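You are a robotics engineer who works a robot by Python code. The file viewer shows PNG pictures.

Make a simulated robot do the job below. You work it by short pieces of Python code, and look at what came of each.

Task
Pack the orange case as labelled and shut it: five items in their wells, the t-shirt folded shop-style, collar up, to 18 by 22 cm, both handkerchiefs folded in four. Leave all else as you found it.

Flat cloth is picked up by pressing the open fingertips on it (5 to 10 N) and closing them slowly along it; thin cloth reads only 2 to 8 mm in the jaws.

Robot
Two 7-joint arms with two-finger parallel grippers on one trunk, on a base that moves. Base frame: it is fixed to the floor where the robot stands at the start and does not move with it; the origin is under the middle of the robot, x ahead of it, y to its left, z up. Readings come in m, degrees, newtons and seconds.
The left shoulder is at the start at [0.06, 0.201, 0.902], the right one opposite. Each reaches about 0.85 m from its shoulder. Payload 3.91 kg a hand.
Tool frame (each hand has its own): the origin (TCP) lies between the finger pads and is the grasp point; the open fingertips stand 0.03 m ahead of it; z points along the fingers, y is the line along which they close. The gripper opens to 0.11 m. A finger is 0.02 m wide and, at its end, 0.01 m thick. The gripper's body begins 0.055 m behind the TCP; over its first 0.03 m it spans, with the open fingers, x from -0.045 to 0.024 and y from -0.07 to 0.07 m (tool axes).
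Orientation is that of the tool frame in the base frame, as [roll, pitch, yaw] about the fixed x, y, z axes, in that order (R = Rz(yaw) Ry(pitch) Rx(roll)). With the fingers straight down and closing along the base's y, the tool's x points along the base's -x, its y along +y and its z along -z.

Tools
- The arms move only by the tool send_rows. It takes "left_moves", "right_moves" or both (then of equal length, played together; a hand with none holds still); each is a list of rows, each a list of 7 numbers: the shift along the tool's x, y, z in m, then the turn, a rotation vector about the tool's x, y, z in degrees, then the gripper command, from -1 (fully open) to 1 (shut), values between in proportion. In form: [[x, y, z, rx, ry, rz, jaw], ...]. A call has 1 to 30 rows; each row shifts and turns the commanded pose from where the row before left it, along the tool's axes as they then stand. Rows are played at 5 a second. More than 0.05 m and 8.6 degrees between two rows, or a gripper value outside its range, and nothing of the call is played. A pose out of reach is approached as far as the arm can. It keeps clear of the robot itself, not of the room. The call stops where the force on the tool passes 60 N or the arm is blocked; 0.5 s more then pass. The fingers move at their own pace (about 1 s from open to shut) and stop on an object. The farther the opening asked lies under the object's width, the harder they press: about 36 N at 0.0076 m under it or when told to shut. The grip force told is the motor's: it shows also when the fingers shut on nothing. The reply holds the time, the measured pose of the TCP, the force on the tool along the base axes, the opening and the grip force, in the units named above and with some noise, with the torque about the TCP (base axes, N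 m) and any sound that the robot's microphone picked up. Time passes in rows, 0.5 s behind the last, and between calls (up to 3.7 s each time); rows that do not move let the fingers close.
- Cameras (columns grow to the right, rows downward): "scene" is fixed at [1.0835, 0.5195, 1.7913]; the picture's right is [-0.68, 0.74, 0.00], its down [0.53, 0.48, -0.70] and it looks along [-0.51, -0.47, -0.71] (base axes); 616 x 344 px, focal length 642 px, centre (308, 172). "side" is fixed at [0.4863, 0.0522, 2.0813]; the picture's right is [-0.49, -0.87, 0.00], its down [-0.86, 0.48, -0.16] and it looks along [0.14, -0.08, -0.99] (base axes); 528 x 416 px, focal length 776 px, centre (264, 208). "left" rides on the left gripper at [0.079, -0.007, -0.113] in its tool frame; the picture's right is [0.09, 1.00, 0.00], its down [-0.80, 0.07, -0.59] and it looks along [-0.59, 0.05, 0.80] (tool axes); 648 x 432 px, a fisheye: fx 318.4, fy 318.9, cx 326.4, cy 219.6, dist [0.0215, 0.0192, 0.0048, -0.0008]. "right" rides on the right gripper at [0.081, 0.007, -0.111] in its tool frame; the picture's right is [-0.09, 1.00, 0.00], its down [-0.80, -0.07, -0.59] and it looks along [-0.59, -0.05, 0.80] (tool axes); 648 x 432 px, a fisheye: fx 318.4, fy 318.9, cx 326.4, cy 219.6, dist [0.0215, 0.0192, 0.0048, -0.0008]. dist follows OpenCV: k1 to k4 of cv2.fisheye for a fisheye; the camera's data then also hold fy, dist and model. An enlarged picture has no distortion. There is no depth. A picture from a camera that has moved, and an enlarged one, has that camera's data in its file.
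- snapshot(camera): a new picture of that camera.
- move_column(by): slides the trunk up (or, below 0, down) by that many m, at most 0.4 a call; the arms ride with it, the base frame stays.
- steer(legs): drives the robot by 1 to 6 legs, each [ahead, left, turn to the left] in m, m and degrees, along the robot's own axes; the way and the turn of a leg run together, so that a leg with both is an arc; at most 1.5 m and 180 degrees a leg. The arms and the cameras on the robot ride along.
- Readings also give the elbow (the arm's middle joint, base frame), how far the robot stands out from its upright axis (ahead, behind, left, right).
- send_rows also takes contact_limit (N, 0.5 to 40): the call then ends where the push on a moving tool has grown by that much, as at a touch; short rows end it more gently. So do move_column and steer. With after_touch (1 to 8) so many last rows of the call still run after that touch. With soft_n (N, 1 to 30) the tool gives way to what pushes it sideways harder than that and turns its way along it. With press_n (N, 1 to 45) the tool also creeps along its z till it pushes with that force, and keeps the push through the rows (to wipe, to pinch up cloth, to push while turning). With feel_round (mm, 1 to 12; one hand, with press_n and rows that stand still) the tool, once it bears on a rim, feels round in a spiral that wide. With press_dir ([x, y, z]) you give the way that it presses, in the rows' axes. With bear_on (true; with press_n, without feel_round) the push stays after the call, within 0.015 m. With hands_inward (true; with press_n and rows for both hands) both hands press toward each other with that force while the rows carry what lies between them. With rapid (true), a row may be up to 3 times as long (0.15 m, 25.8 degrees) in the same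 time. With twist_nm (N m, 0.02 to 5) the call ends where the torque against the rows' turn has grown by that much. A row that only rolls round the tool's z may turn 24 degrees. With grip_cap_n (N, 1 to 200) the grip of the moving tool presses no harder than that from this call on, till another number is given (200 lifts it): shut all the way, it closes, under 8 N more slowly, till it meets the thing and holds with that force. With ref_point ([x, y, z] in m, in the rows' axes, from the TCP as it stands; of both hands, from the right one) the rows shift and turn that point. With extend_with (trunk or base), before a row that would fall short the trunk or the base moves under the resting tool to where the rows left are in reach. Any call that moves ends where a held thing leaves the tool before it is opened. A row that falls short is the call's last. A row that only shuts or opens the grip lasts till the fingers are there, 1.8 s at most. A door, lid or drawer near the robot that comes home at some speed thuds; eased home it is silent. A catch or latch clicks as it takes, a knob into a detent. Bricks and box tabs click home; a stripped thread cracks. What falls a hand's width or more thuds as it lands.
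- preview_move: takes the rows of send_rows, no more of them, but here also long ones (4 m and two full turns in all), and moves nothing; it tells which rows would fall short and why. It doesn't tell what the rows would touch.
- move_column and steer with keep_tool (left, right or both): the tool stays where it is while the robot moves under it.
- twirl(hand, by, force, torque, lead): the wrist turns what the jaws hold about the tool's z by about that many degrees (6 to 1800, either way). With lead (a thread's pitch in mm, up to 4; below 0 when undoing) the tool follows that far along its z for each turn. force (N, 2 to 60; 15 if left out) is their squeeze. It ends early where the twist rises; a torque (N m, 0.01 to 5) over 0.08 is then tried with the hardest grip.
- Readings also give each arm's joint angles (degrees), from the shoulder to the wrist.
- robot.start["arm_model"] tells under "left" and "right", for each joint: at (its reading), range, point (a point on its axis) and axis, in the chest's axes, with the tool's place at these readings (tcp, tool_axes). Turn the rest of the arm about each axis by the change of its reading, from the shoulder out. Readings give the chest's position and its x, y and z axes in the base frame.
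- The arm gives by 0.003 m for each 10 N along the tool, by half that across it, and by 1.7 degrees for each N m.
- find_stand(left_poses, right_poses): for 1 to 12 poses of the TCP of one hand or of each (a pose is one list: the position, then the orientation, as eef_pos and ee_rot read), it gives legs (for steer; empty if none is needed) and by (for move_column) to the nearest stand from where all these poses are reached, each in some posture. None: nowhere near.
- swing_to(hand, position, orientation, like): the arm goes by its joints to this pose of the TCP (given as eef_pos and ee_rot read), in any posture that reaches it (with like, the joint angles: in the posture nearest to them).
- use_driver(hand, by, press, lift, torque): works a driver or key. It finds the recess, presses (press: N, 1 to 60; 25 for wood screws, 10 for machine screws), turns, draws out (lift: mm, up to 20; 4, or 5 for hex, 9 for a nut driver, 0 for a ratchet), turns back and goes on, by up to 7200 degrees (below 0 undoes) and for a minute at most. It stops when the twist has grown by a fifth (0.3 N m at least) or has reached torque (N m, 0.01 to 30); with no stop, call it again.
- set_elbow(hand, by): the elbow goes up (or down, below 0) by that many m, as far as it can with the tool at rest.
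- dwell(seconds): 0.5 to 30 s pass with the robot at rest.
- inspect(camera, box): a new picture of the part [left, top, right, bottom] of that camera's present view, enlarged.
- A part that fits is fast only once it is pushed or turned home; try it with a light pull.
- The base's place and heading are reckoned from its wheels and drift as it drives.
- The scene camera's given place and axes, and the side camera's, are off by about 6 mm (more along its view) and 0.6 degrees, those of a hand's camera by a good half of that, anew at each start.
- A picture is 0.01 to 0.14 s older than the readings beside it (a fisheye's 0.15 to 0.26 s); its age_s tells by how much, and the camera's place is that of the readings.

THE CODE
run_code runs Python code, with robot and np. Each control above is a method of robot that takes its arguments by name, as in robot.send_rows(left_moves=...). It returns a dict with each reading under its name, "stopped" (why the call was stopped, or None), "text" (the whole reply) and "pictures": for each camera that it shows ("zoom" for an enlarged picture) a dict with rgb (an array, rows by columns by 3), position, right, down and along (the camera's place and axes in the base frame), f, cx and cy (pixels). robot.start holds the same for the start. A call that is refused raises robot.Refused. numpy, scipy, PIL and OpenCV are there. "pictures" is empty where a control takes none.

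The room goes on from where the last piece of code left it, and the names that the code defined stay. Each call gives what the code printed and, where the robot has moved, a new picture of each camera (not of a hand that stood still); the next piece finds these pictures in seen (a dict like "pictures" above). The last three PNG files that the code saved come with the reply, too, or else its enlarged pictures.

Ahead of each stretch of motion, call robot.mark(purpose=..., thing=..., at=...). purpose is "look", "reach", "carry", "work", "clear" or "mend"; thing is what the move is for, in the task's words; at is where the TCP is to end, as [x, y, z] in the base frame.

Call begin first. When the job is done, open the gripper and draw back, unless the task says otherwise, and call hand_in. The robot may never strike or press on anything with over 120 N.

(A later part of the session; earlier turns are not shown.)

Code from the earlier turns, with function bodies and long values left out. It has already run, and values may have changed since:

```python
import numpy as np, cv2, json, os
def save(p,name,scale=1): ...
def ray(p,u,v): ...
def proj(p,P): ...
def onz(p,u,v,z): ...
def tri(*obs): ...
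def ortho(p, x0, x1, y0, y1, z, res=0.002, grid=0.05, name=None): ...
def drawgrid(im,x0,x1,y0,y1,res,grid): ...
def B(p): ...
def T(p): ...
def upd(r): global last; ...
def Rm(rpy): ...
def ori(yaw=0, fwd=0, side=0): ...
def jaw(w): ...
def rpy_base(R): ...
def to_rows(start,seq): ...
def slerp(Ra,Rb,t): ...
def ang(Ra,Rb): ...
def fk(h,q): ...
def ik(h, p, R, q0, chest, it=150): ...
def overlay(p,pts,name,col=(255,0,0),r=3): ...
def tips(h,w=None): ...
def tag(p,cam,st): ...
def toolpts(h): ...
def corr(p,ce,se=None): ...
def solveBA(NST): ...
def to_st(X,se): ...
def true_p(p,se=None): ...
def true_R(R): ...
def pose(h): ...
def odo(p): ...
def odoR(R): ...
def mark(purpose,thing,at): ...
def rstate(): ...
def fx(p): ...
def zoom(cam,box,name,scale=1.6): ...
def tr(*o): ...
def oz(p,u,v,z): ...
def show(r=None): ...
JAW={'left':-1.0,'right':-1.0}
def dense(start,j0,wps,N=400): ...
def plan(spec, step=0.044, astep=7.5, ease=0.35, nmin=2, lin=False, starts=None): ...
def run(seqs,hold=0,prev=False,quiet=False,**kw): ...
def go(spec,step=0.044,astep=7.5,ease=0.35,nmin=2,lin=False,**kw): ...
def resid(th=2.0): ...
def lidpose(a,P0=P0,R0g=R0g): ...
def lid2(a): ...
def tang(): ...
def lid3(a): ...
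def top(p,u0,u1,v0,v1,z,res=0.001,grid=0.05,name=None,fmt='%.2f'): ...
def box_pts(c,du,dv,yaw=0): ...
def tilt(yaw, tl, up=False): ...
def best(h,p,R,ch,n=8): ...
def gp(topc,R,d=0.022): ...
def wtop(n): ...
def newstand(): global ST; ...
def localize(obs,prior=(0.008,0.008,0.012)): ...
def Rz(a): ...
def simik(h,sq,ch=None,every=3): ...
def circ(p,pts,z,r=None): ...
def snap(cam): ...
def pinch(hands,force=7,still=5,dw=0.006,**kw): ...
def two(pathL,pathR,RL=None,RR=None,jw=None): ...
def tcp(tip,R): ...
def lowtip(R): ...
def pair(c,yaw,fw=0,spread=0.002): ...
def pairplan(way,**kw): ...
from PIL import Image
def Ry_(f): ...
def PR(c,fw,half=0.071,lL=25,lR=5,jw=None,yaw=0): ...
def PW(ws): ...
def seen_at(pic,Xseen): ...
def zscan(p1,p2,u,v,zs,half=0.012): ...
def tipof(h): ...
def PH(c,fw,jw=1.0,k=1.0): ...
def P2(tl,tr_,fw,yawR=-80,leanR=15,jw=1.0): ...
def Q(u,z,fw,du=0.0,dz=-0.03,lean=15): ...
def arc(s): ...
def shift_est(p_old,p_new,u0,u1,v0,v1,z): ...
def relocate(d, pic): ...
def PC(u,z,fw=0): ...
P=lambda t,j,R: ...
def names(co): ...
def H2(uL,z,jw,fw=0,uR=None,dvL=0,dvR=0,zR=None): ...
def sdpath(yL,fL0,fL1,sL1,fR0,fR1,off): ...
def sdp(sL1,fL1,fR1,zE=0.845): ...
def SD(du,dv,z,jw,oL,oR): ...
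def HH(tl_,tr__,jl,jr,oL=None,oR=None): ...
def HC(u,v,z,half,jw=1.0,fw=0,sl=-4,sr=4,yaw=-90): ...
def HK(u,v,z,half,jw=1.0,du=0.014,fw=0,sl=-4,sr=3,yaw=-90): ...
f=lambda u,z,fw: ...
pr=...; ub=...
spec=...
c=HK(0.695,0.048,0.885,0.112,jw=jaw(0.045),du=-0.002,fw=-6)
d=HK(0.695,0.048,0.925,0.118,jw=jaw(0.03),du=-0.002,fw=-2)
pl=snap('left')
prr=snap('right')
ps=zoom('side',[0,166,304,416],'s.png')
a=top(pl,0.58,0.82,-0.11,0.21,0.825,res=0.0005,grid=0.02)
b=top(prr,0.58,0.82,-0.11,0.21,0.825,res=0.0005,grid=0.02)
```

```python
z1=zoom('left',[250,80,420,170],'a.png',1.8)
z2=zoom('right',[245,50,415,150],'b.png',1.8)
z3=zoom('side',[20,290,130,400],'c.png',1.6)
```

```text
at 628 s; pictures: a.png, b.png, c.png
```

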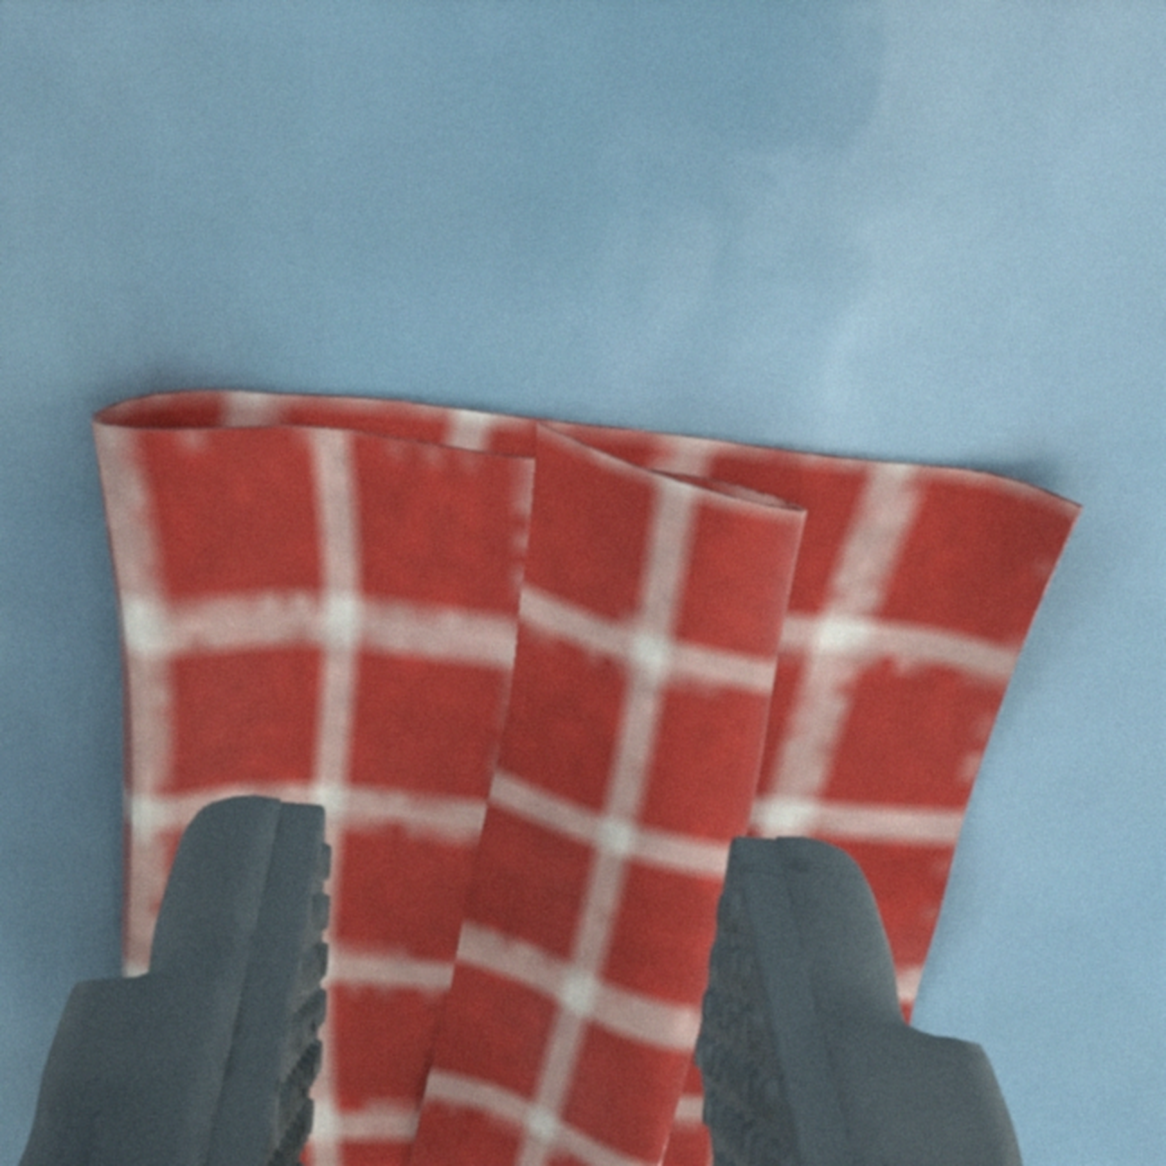

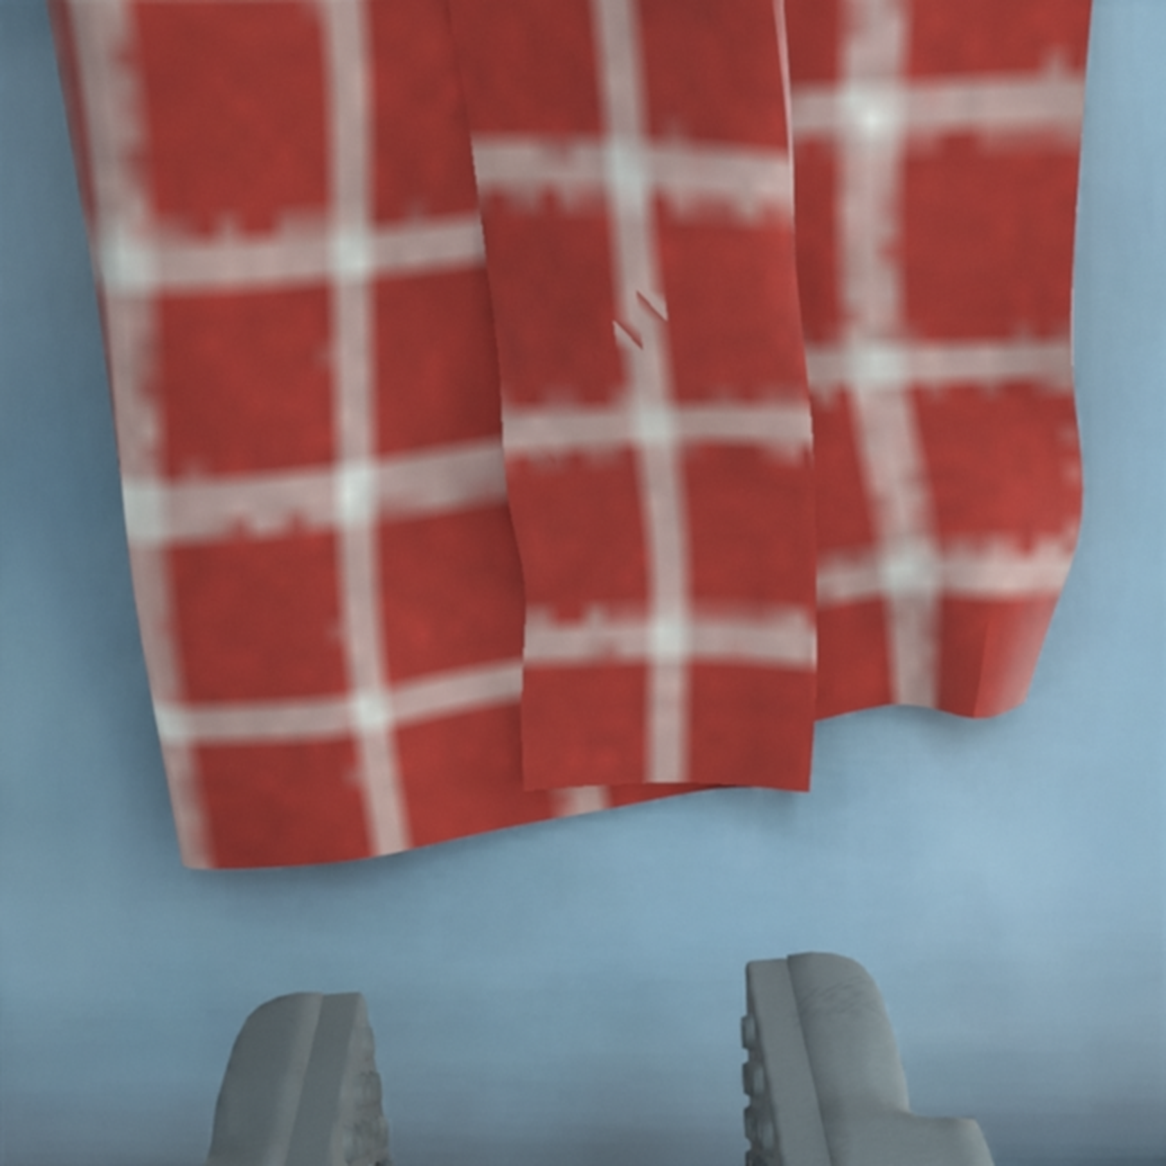

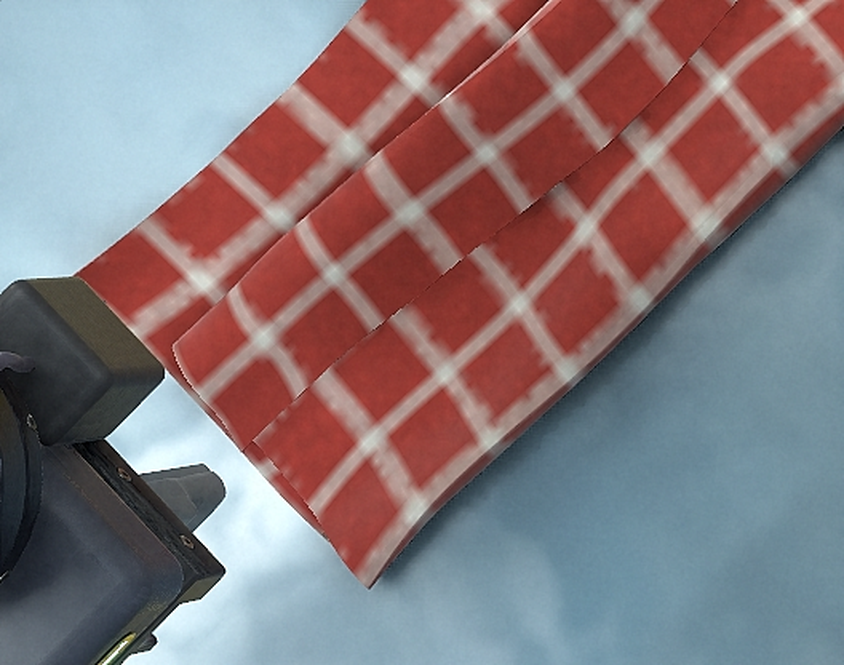

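```python
Rs=ori(-90,2.5,0)
tl=np.array([0.692-0.004-0.0165,0.135,0.8235]); trr=np.array([0.684-0.004-0.0165,-0.040,0.8235])
mark('mend','red handkerchief',tcp((tl+trr)/2,Rs))
spec={'left':[P(tl+[0,0.002,0.03],jaw(0.013),Rs),P(tl,jaw(0.013),Rs)],'right':[P(trr+[0,-0.002,0.03],jaw(0.013),Rs),P(trr,jaw(0.013),Rs)]}
pr=go(spec,step=0.025,prev=True)
if 'every row' in pr['text']:
    r=go(spec,step=0.025)
pl=snap('left'); prr=snap('right')
Image.fromarray(np.hstack([pl['rgb'][40:260,200:480],prr['rgb'][40:260,200:480]])).resize((1400,550),Image.BICUBIC).save('b.png')
```

```text
7 rows; every row is in reach
  | left joints allow a turn about the tool's z of: [180.0, -290.0]
  | right joints allow a turn about the tool's z of: [160.0, -160.0]
left p [0.6707 0.135  0.8532] z [ 0.044  0.002 -0.999] y [0.999 0.003 0.044] w 0.0129 gf 0.1 F [-0.2  0.2 -0.2] el [0.63 0.18 1.37] q [-42.1, 61.6, -15.0, 120.6, -32.0, 9.2, -24.7]
right p [ 0.6626 -0.0406  0.853 ] z [ 0.049 -0.    -0.999] y [ 0.999 -0.002  0.049] w 0.0123 gf 0.0 F [ 0.2 -0.4  0. ] el [ 0.65 -0.04  1.37] q [-27.6, 55.4, -25.1, 132.1, -4.3, -3.2, 106.6]
robot [0.347  0.1095 1.1457 0.1982] t 630.2 [-0.59, 0.0]
at 630 s; pictures: scene, right, left, side, b.png
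```

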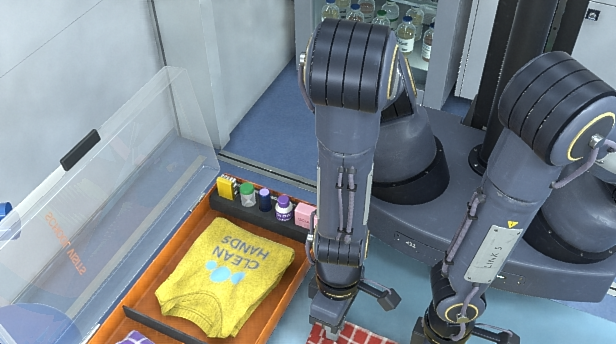

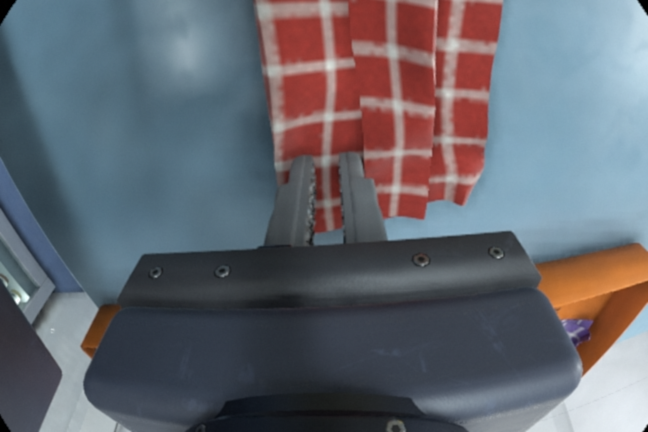

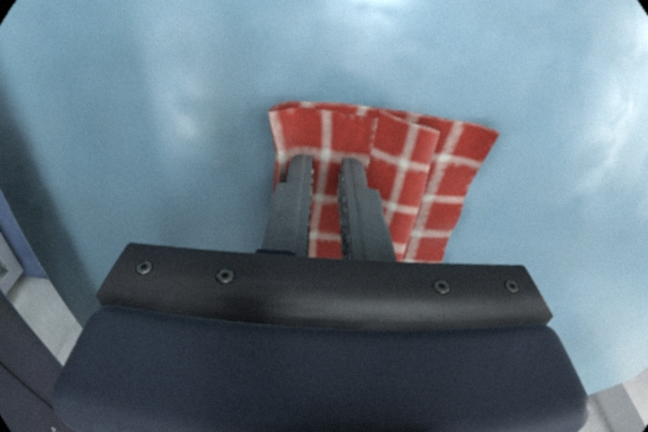

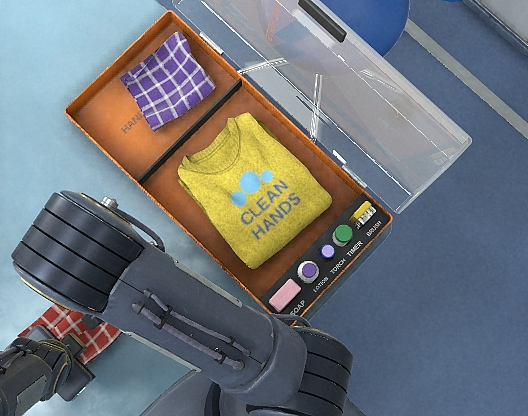

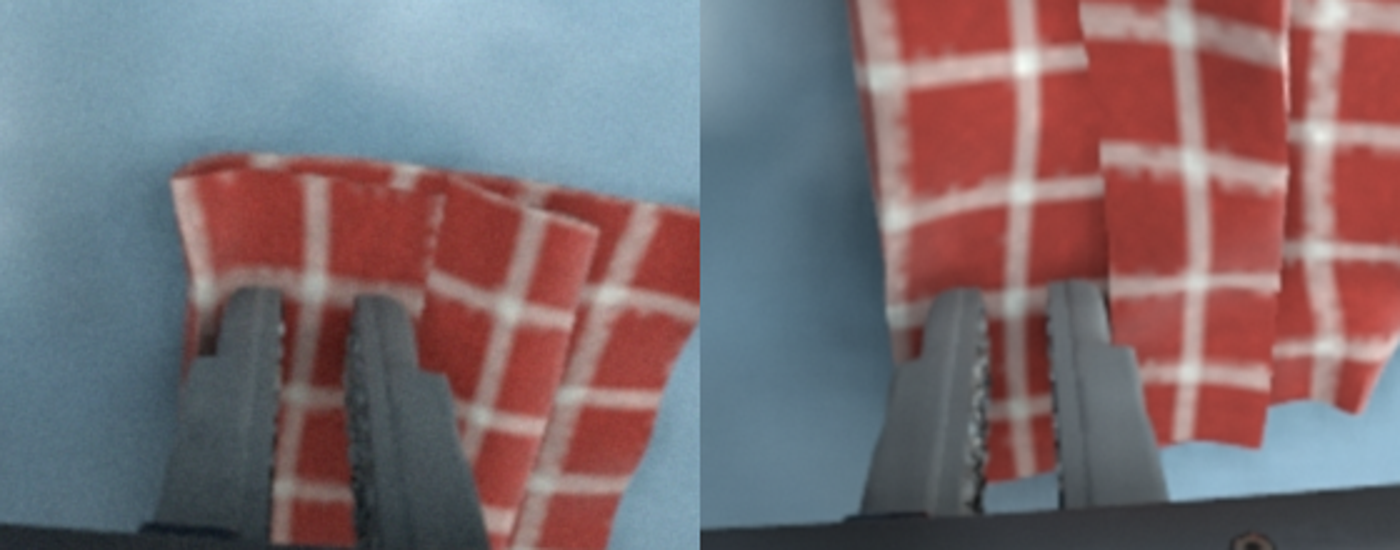

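```python
mark('mend','red handkerchief',tcp((tl+trr)/2+[0.027,0,0],Rs))
rows=[[0,0,0,0,0,0,jaw(0.013)]]*3+[[0,0.003,0,0,0,0,jaw(0.013+0.006*(k+1))] for k in range(9)]
r=robot.send_rows(left_moves=rows,right_moves=rows,press_n=3); JAW['left']=JAW['right']=rows[-1][6]; show(r)
pl=snap('left'); prr=snap('right')
Image.fromarray(np.hstack([pl['rgb'][0:260,180:500],prr['rgb'][0:260,180:500]])).resize((1400,569),Image.BICUBIC).save('b.png')
a=top(pl,0.58,0.82,-0.11,0.21,0.825,res=0.0005,grid=0.02)
b=top(prr,0.58,0.82,-0.11,0.21,0.825,res=0.0005,grid=0.02)
Image.fromarray(np.hstack([a,b])).save('a.png')
```

```text
| left joints allow a turn about the tool's z of: [180.0, -280.0]
  | right joints allow a turn about the tool's z of: [230.0, -350.0]
left p [0.6969 0.1352 0.8531] z [ 0.04   0.002 -0.999] y [0.999 0.001 0.04 ] w 0.0672 gf 0.0 F [-0.7  0.4  2.2] el [0.64 0.2  1.36] q [-37.3, 61.2, -12.9, 116.2, -32.8, 13.5, -27.7]
right p [ 0.689  -0.041   0.8533] z [ 0.04  -0.004 -0.999] y [ 0.999 -0.002  0.04 ] w 0.0672 gf 0.7 F [ 0.1 -0.7  1.1] el [ 0.65 -0.04  1.37] q [-26.3, 55.0, -24.9, 126.9, -4.5, 2.3, 105.5]
robot [0.3468 0.1096 1.1457 0.1982] t 633.1 [-0.59, 0.0]
at 633 s; pictures: scene, right, left, side, b.png, a.png
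```

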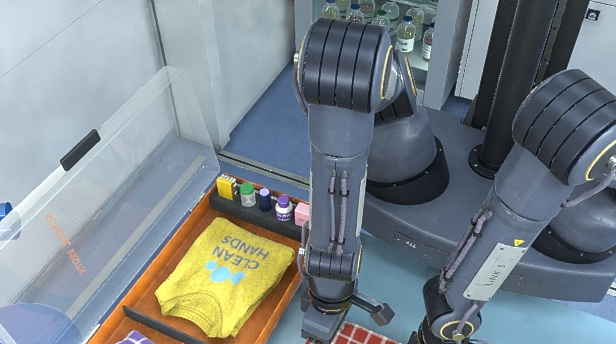

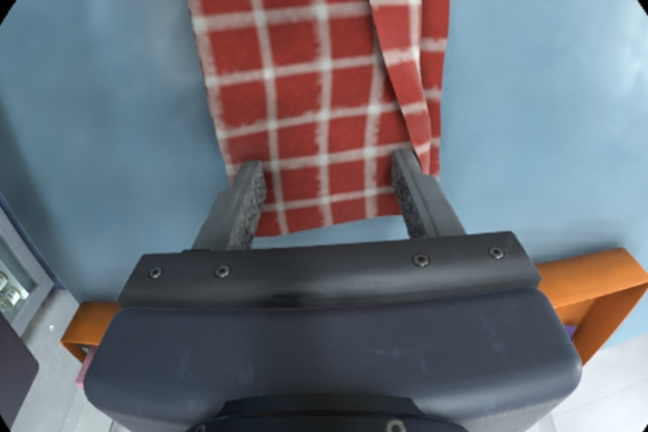

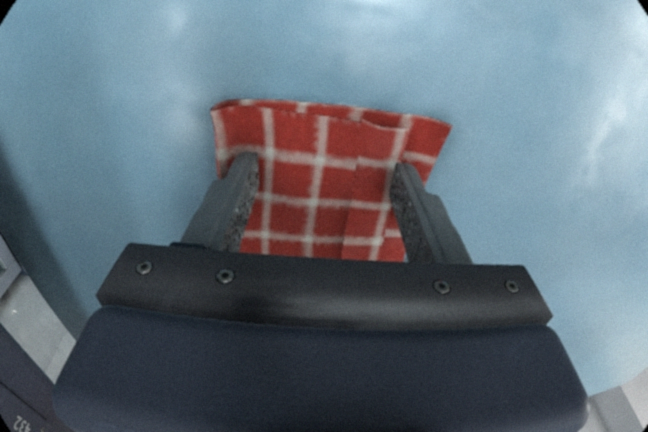

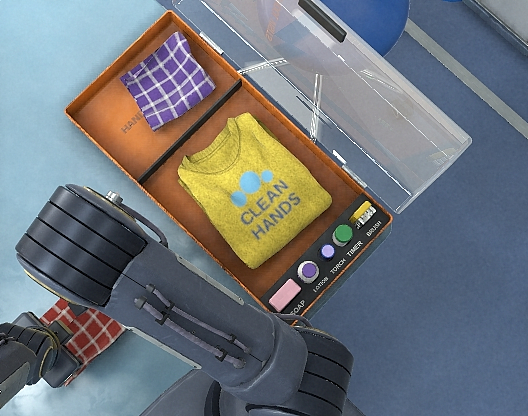

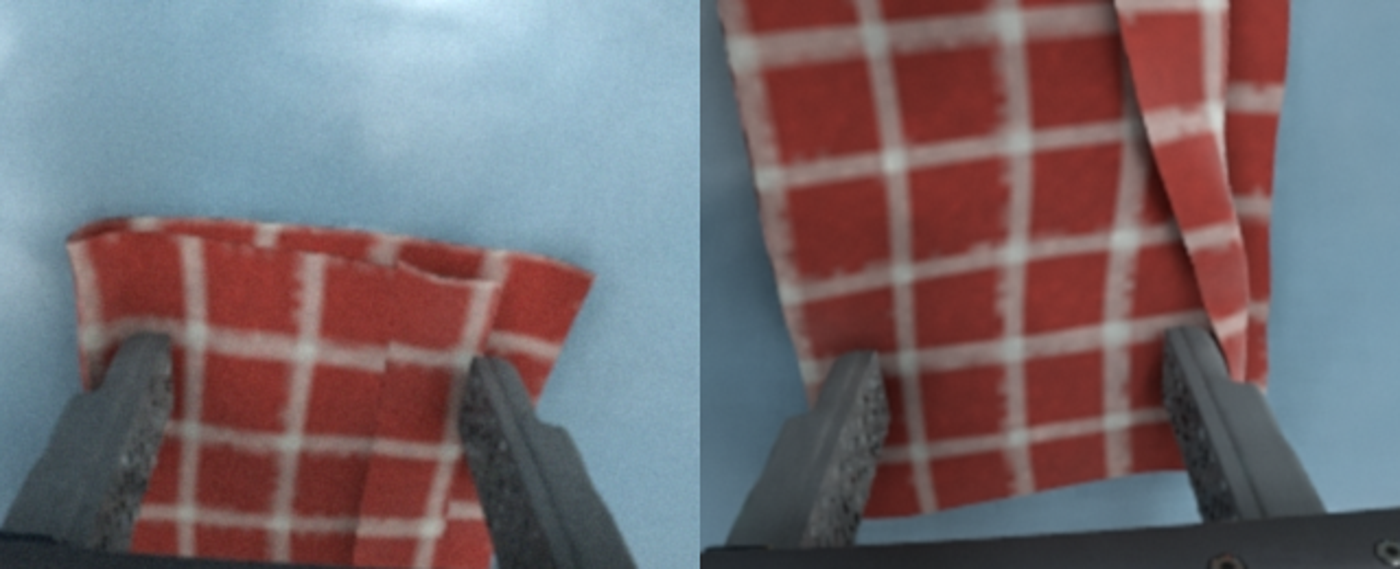

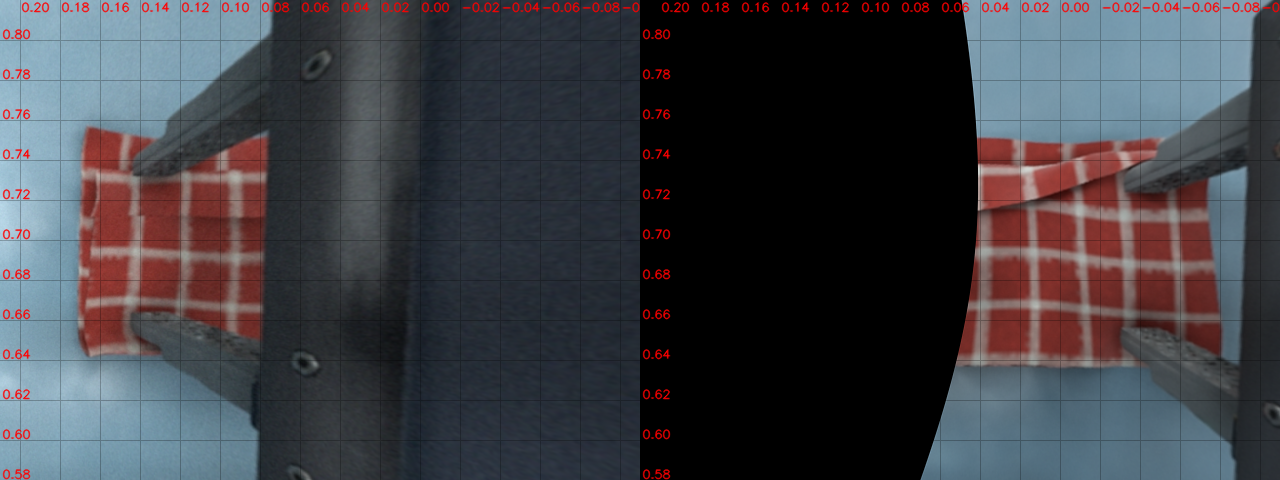

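```python
Rs2=ori(-90,0.8,0)
t0=tipof('left')
tl=np.array([0.712-0.004-0.0165,0.135,0.8232])
mark('mend','red handkerchief',tcp(tl,Rs2))
seq=[P(t0+[0,0,0.012],jaw(0.067),Rs),P(t0+[-0.002,0,0.022],jaw(0.045),Rs),P(tl+[0,0,0.024],jaw(0.02),Rs2),P(tl+[0,0,0.024],jaw(0.013),Rs2),P(tl+[0,0,0.022],jaw(0.013),Rs2),P(tl+[0,0,0.018],jaw(0.013),Rs2),P(tl+[0,0,0.012],jaw(0.013),Rs2)]
r=run({'left':seq})
pl=snap('left'); prr=snap('right')
a=top(pl,0.58,0.82,-0.11,0.21,0.825,res=0.0005,grid=0.02)
b=top(prr,0.58,0.82,-0.11,0.21,0.825,res=0.0005,grid=0.02)
Image.fromarray(np.hstack([a,b])).save('a.png')
z1=zoom('left',[250,80,440,200],'b.png',1.6)
```

```text
| left joints allow a turn about the tool's z of: [180.0, -290.0]
left p [0.6918 0.1349 0.8641] z [ 0.023  0.    -1.   ] y [1.    0.001 0.023] w 0.0129 gf 0.1 F [-0.   0.2 -0.4] el [0.64 0.21 1.37] q [-36.5, 58.9, -11.2, 117.0, -32.3, 15.8, -28.4]
right p [ 0.6891 -0.0408  0.8533] z [ 0.04  -0.004 -0.999] y [ 0.999 -0.002  0.04 ] w 0.0672 gf 0.1 F [ 0.1 -0.6  1.6] el [ 0.65 -0.04  1.37] q [-26.3, 55.1, -25.0, 126.9, -4.5, 2.2, 105.5]
robot [0.347  0.1096 1.1457 0.1982] t 635.4 [-0.59, 0.0]
at 635 s; pictures: scene, left, side, a.png, b.png
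```

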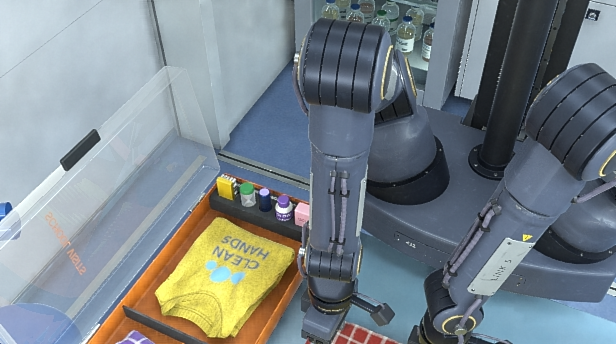

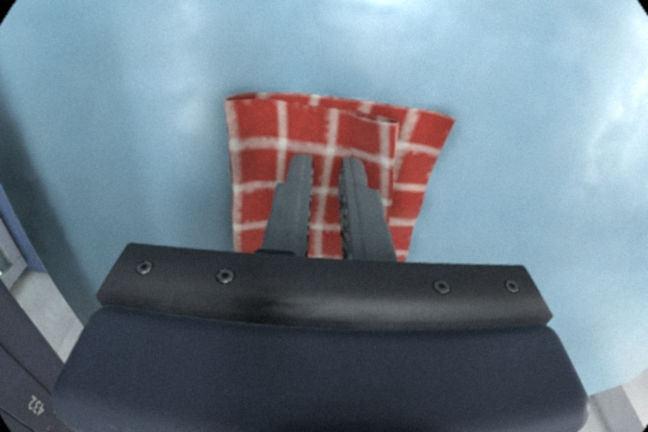

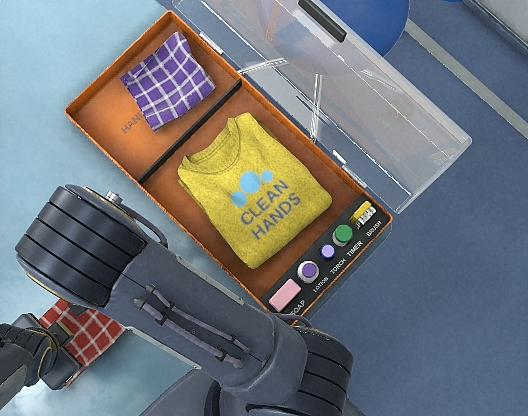

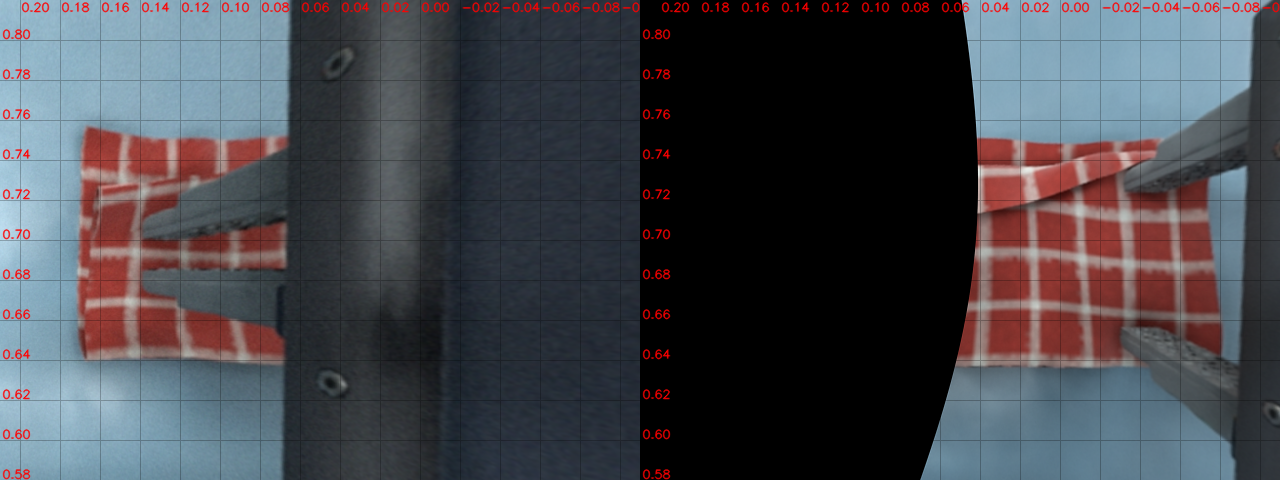

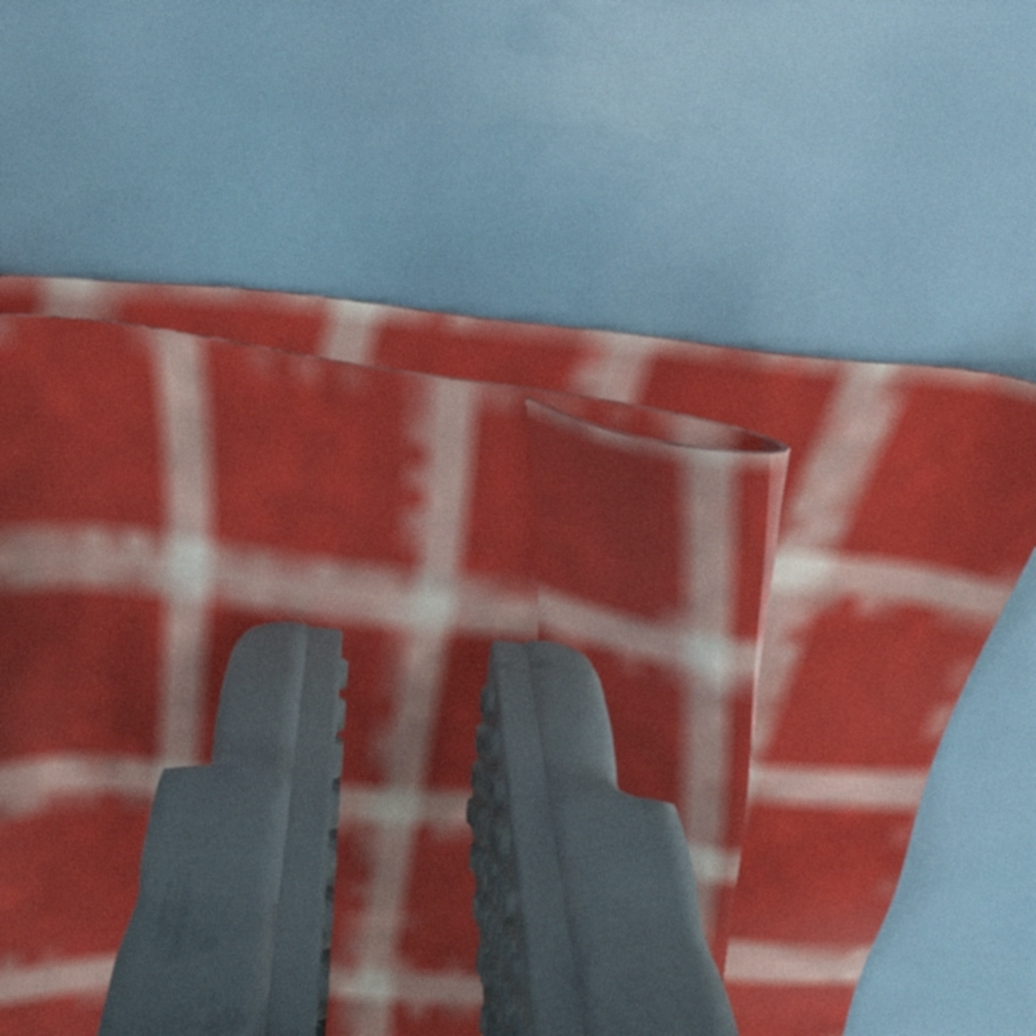

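```python
tl=np.array([0.6832,0.136,0.8232])
mark('mend','red handkerchief',tcp(tl+[0.03,0,0],Rs2))
r=run({'left':[P(tl+[0,0,0.008],jaw(0.013),Rs2),P(tl,jaw(0.013),Rs2)]},quiet=True)
rl=[[0,0,0,0,0,0,jaw(0.013)]]*3+[[0,0.003,0,0,0,0,jaw(0.013+0.006*(k+1))] for k in range(10)]
rr=[[0,0,0,0,0,0,jaw(0.067)]]*9+[[0,0.003,0,0,0,0,jaw(0.067+0.006*(k+1))] for k in range(4)]
r=robot.send_rows(left_moves=rl,right_moves=rr,press_n=3); JAW['left']=rl[-1][6]; JAW['right']=rr[-1][6]; show(r)
pl=snap('left'); prr=snap('right')
Image.fromarray(np.hstack([pl['rgb'][0:260,180:500],prr['rgb'][0:260,180:500]])).resize((1400,569),Image.BICUBIC).save('b.png')
a=top(pl,0.58,0.82,-0.11,0.21,0.825,res=0.0005,grid=0.02)
b=top(prr,0.58,0.82,-0.11,0.21,0.825,res=0.0005,grid=0.02)
Image.fromarray(np.hstack([a,b])).save('a.png')
```

```text
| left joints allow a turn about the tool's z of: [170.0, -270.0]
  | right joints allow a turn about the tool's z of: [140.0, -350.0]
left p [0.7116 0.1361 0.8518] z [ 0.005  0.002 -1.   ] y [1.    0.003 0.005] w 0.0731 gf 0.1 F [-0.6  0.3  1.3] el [0.65 0.22 1.35] q [-32.2, 61.1, -9.4, 112.4, -32.7, 18.5, -31.1]
right p [ 0.7011 -0.0405  0.8539] z [ 0.045 -0.    -0.999] y [ 0.999 -0.004  0.045] w 0.0914 gf 0.2 F [ 0.  -0.6  2.2] el [ 0.65 -0.05  1.37] q [-25.5, 54.8, -24.6, 124.9, -4.5, 3.9, 104.9]
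robot [0.3469 0.1096 1.1457 0.1982] t 639.4 [-0.59, 0.0]
at 639 s; pictures: scene, right, left, side, b.png, a.png
```

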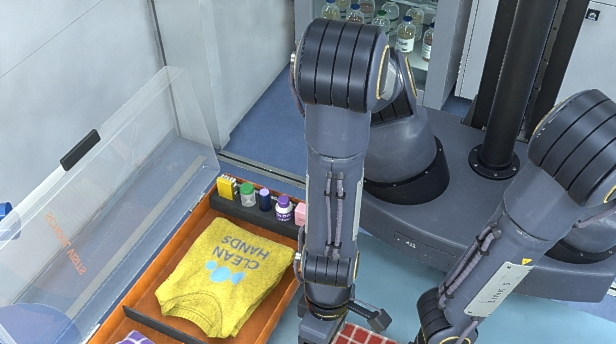

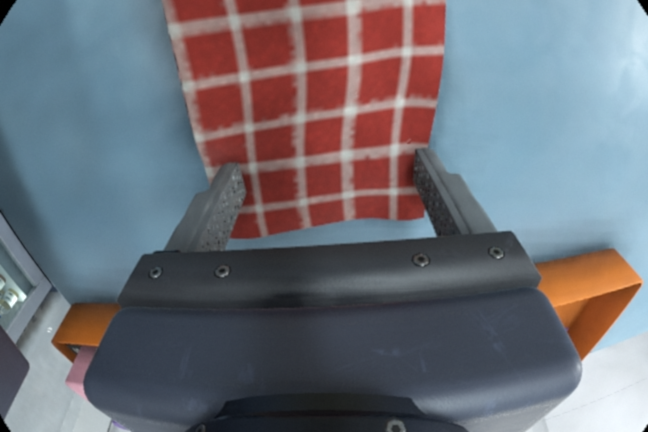

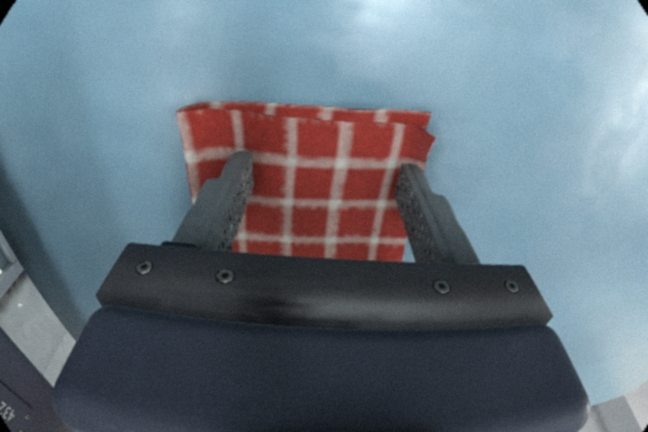

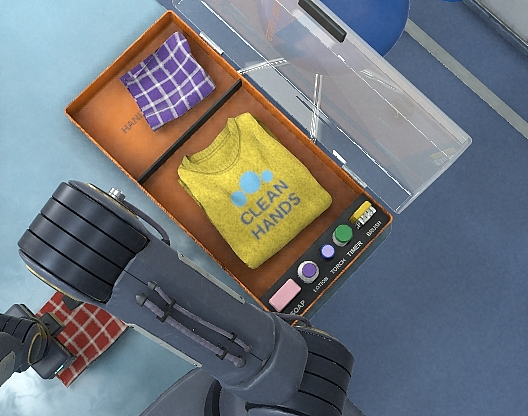

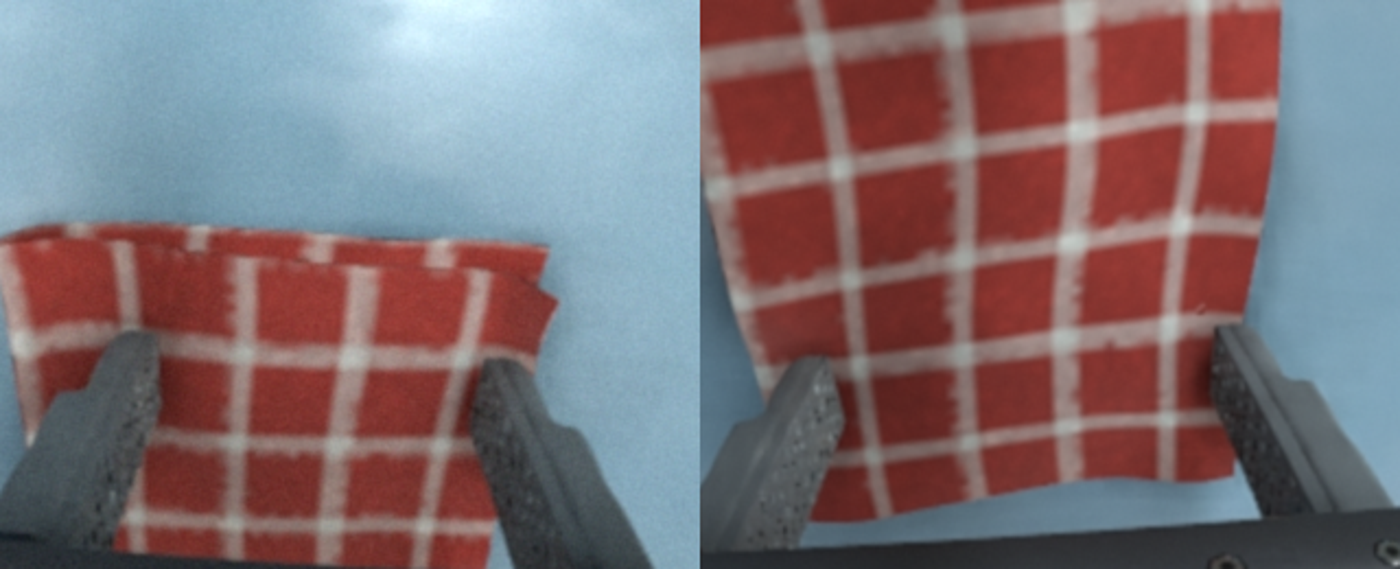

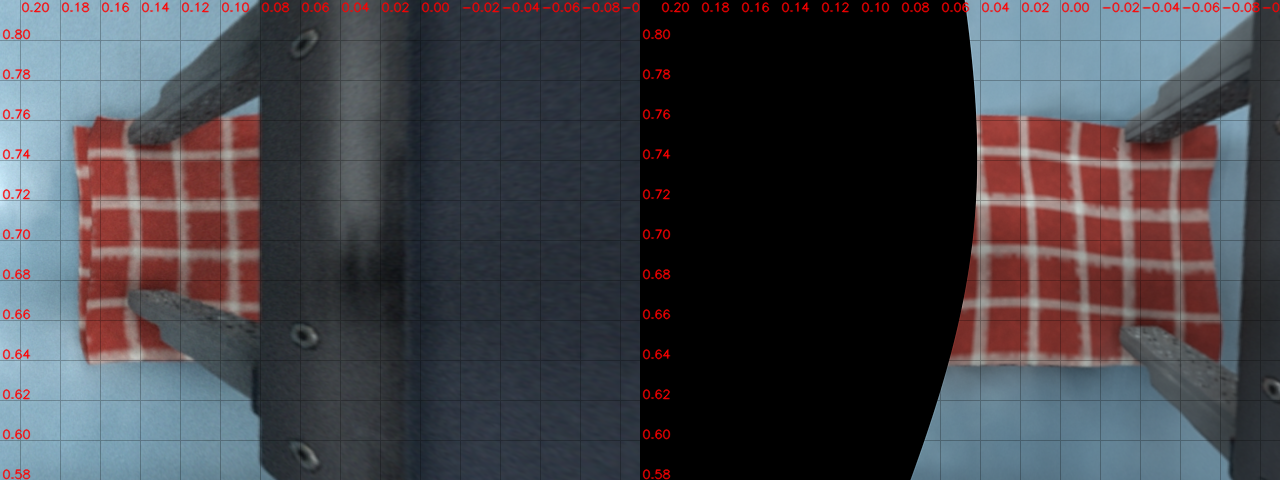

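```python
tl0=tipof('left'); tr0=tipof('right')
Rz0=ori(0,0,0)
spec={'left':[P(tl0+[0,0.002,0.03],jaw(0.073),Rs2),P([0.68,0.205,0.915],jaw(0.075),ori(-80,0,-3)),P([0.63,0.27,0.97],jaw(0.08),ori(-60,0,-5))],
      'right':[P(tr0+[0,0,0.03],jaw(0.091),Rs),P([0.70,-0.01,0.89],jaw(0.07),ori(-50,1,0)),P([0.70,0.047,0.89],jaw(0.05),Rz0)]}
mark('reach','red handkerchief',[0.70,0.047,0.92])
pr=go(spec,step=0.035,astep=8,prev=True)
if 'every row' in pr['text']:
    r=go(spec,step=0.035,astep=8)
prr=snap('right'); ps=zoom('side',[0,166,304,416],'s.png')
top(prr,0.58,0.82,-0.11,0.21,0.825,res=0.0004,grid=0.02,name='a.png')
top(ps,0.58,0.82,-0.11,0.21,0.825,res=0.0004,name='b.png',grid=0.02)
```

```text
14 rows; every row is in reach
  | left joints allow a turn about the tool's z of: [190.0, -290.0]
  | right joints allow a turn about the tool's z of: [200.0, -260.0]
left p [0.6296 0.2738 0.9981] z [ 0.004 -0.088 -0.996] y [ 0.868  0.495 -0.04 ] w 0.0791 gf 0.0 F [ 0.   0.  -0.3] el [0.49 0.39 1.46] q [-20.6, 15.4, -11.6, 138.7, -23.7, 30.5, -30.2]
right p [0.7    0.0475 0.9191] z [ 0.002 -0.003 -1.   ] y [-0.001  1.    -0.003] w 0.0497 gf 0.1 F [-0.1 -0.3 -0.4] el [ 0.62 -0.06  1.41] q [-27.7, 46.0, -5.8, 120.3, -34.6, 26.0, 56.3]
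robot [0.3466 0.1103 1.1458 0.1982] t 642.8 [-0.59, 0.0]
at 643 s; pictures: scene, right, left, side, s.png, a.png, b.png
```

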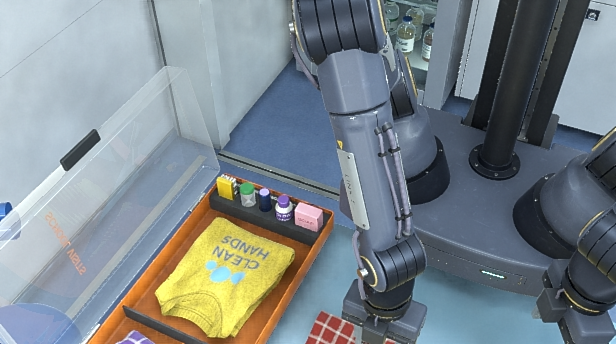

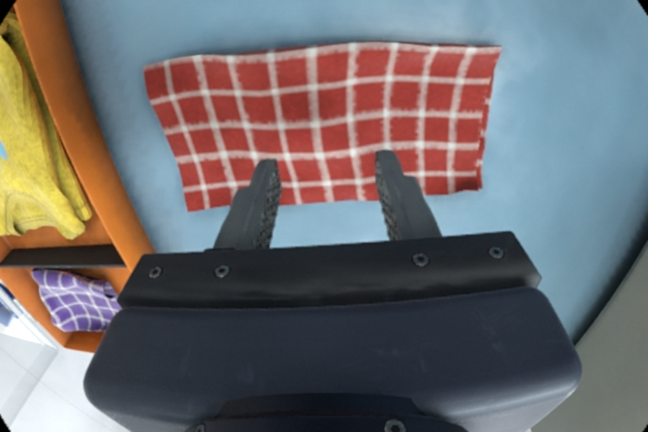

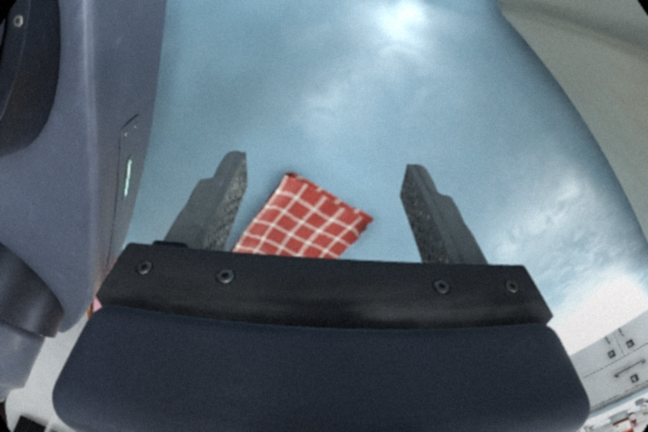

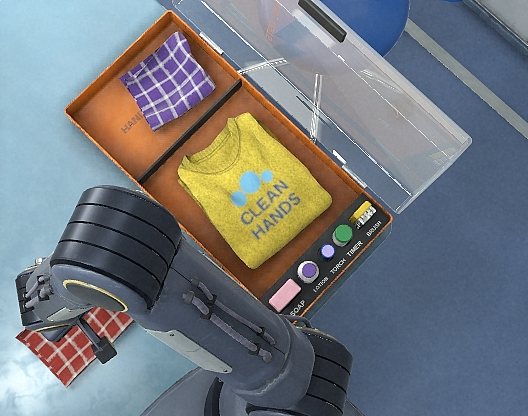

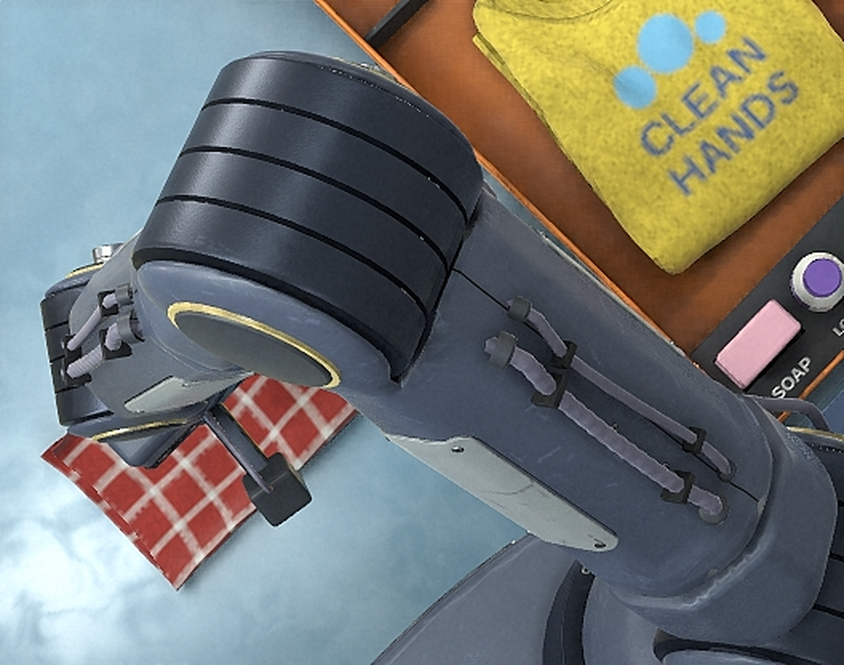

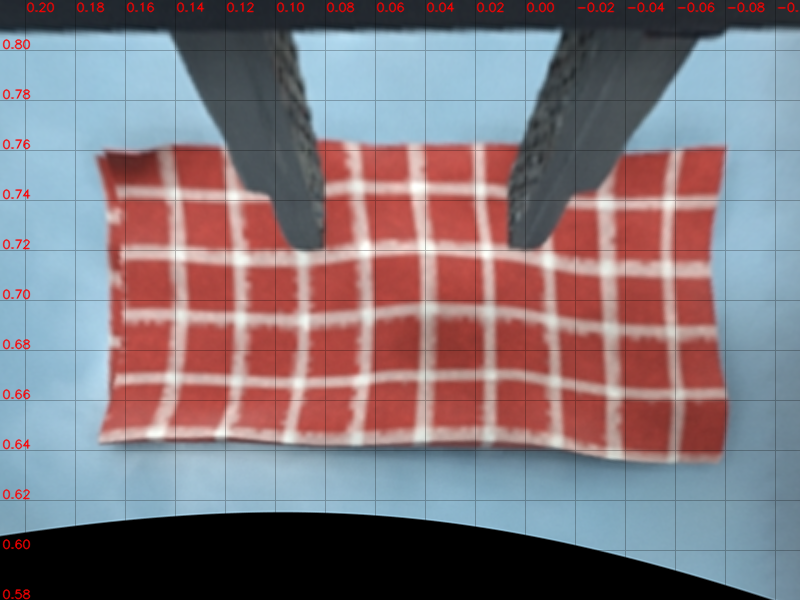

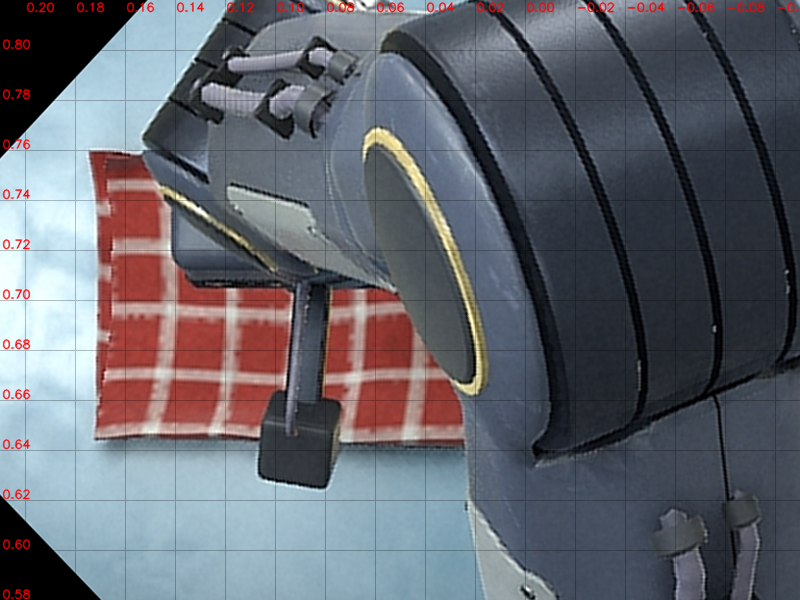

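```python
tg=np.array([0.701,0.045,0.8232])
mark('reach','red handkerchief',tcp(tg,Rz0))
r=go({'right':[P(tg,jaw(0.05),Rz0)]},step=0.025,quiet=True)
p_before=snap('right')
mark('work','red handkerchief',tcp(tg,Rz0))
r=pinch(['right'],force=9,still=5,dw=0.004)
print(r['stopped'],tipof('right'))
prr=snap('right')
a=top(p_before,0.60,0.80,-0.11,0.21,0.825,res=0.0004,grid=0.02)
b=top(prr,0.60,0.80,-0.11,0.21,0.825,res=0.0004,grid=0.02)
Image.fromarray(np.vstack([a,b])).save('a.png')
Image.fromarray(prr['rgb']).resize((1296,864),Image.BICUBIC).save('b.png')
```

```text
| right joints allow a turn about the tool's z of: [210.0, -260.0]
left p [0.6296 0.2739 0.9979] z [ 0.004 -0.088 -0.996] y [ 0.868  0.495 -0.04 ] w 0.0791 gf 0.1 F [ 0.   0.1 -0.2] el [0.49 0.39 1.46] q [-20.6, 15.5, -11.6, 138.6, -23.7, 30.5, -30.3]
right p [0.7012 0.046  0.8513] z [ 0.005  0.    -1.   ] y [-0.006  1.     0.   ] w 0.0091 gf 24.8 F [ 0.8 -0.   8.7] el [ 0.66 -0.02  1.36] q [-28.9, 58.6, -12.0, 118.1, -37.5, 14.0, 59.0]
robot [0.3465 0.1106 1.1457 0.1982] t 650.7 [-0.59, 0.0]
None [0.7014 0.046  0.8213]
at 651 s; pictures: scene, right, side, a.png, b.png
```

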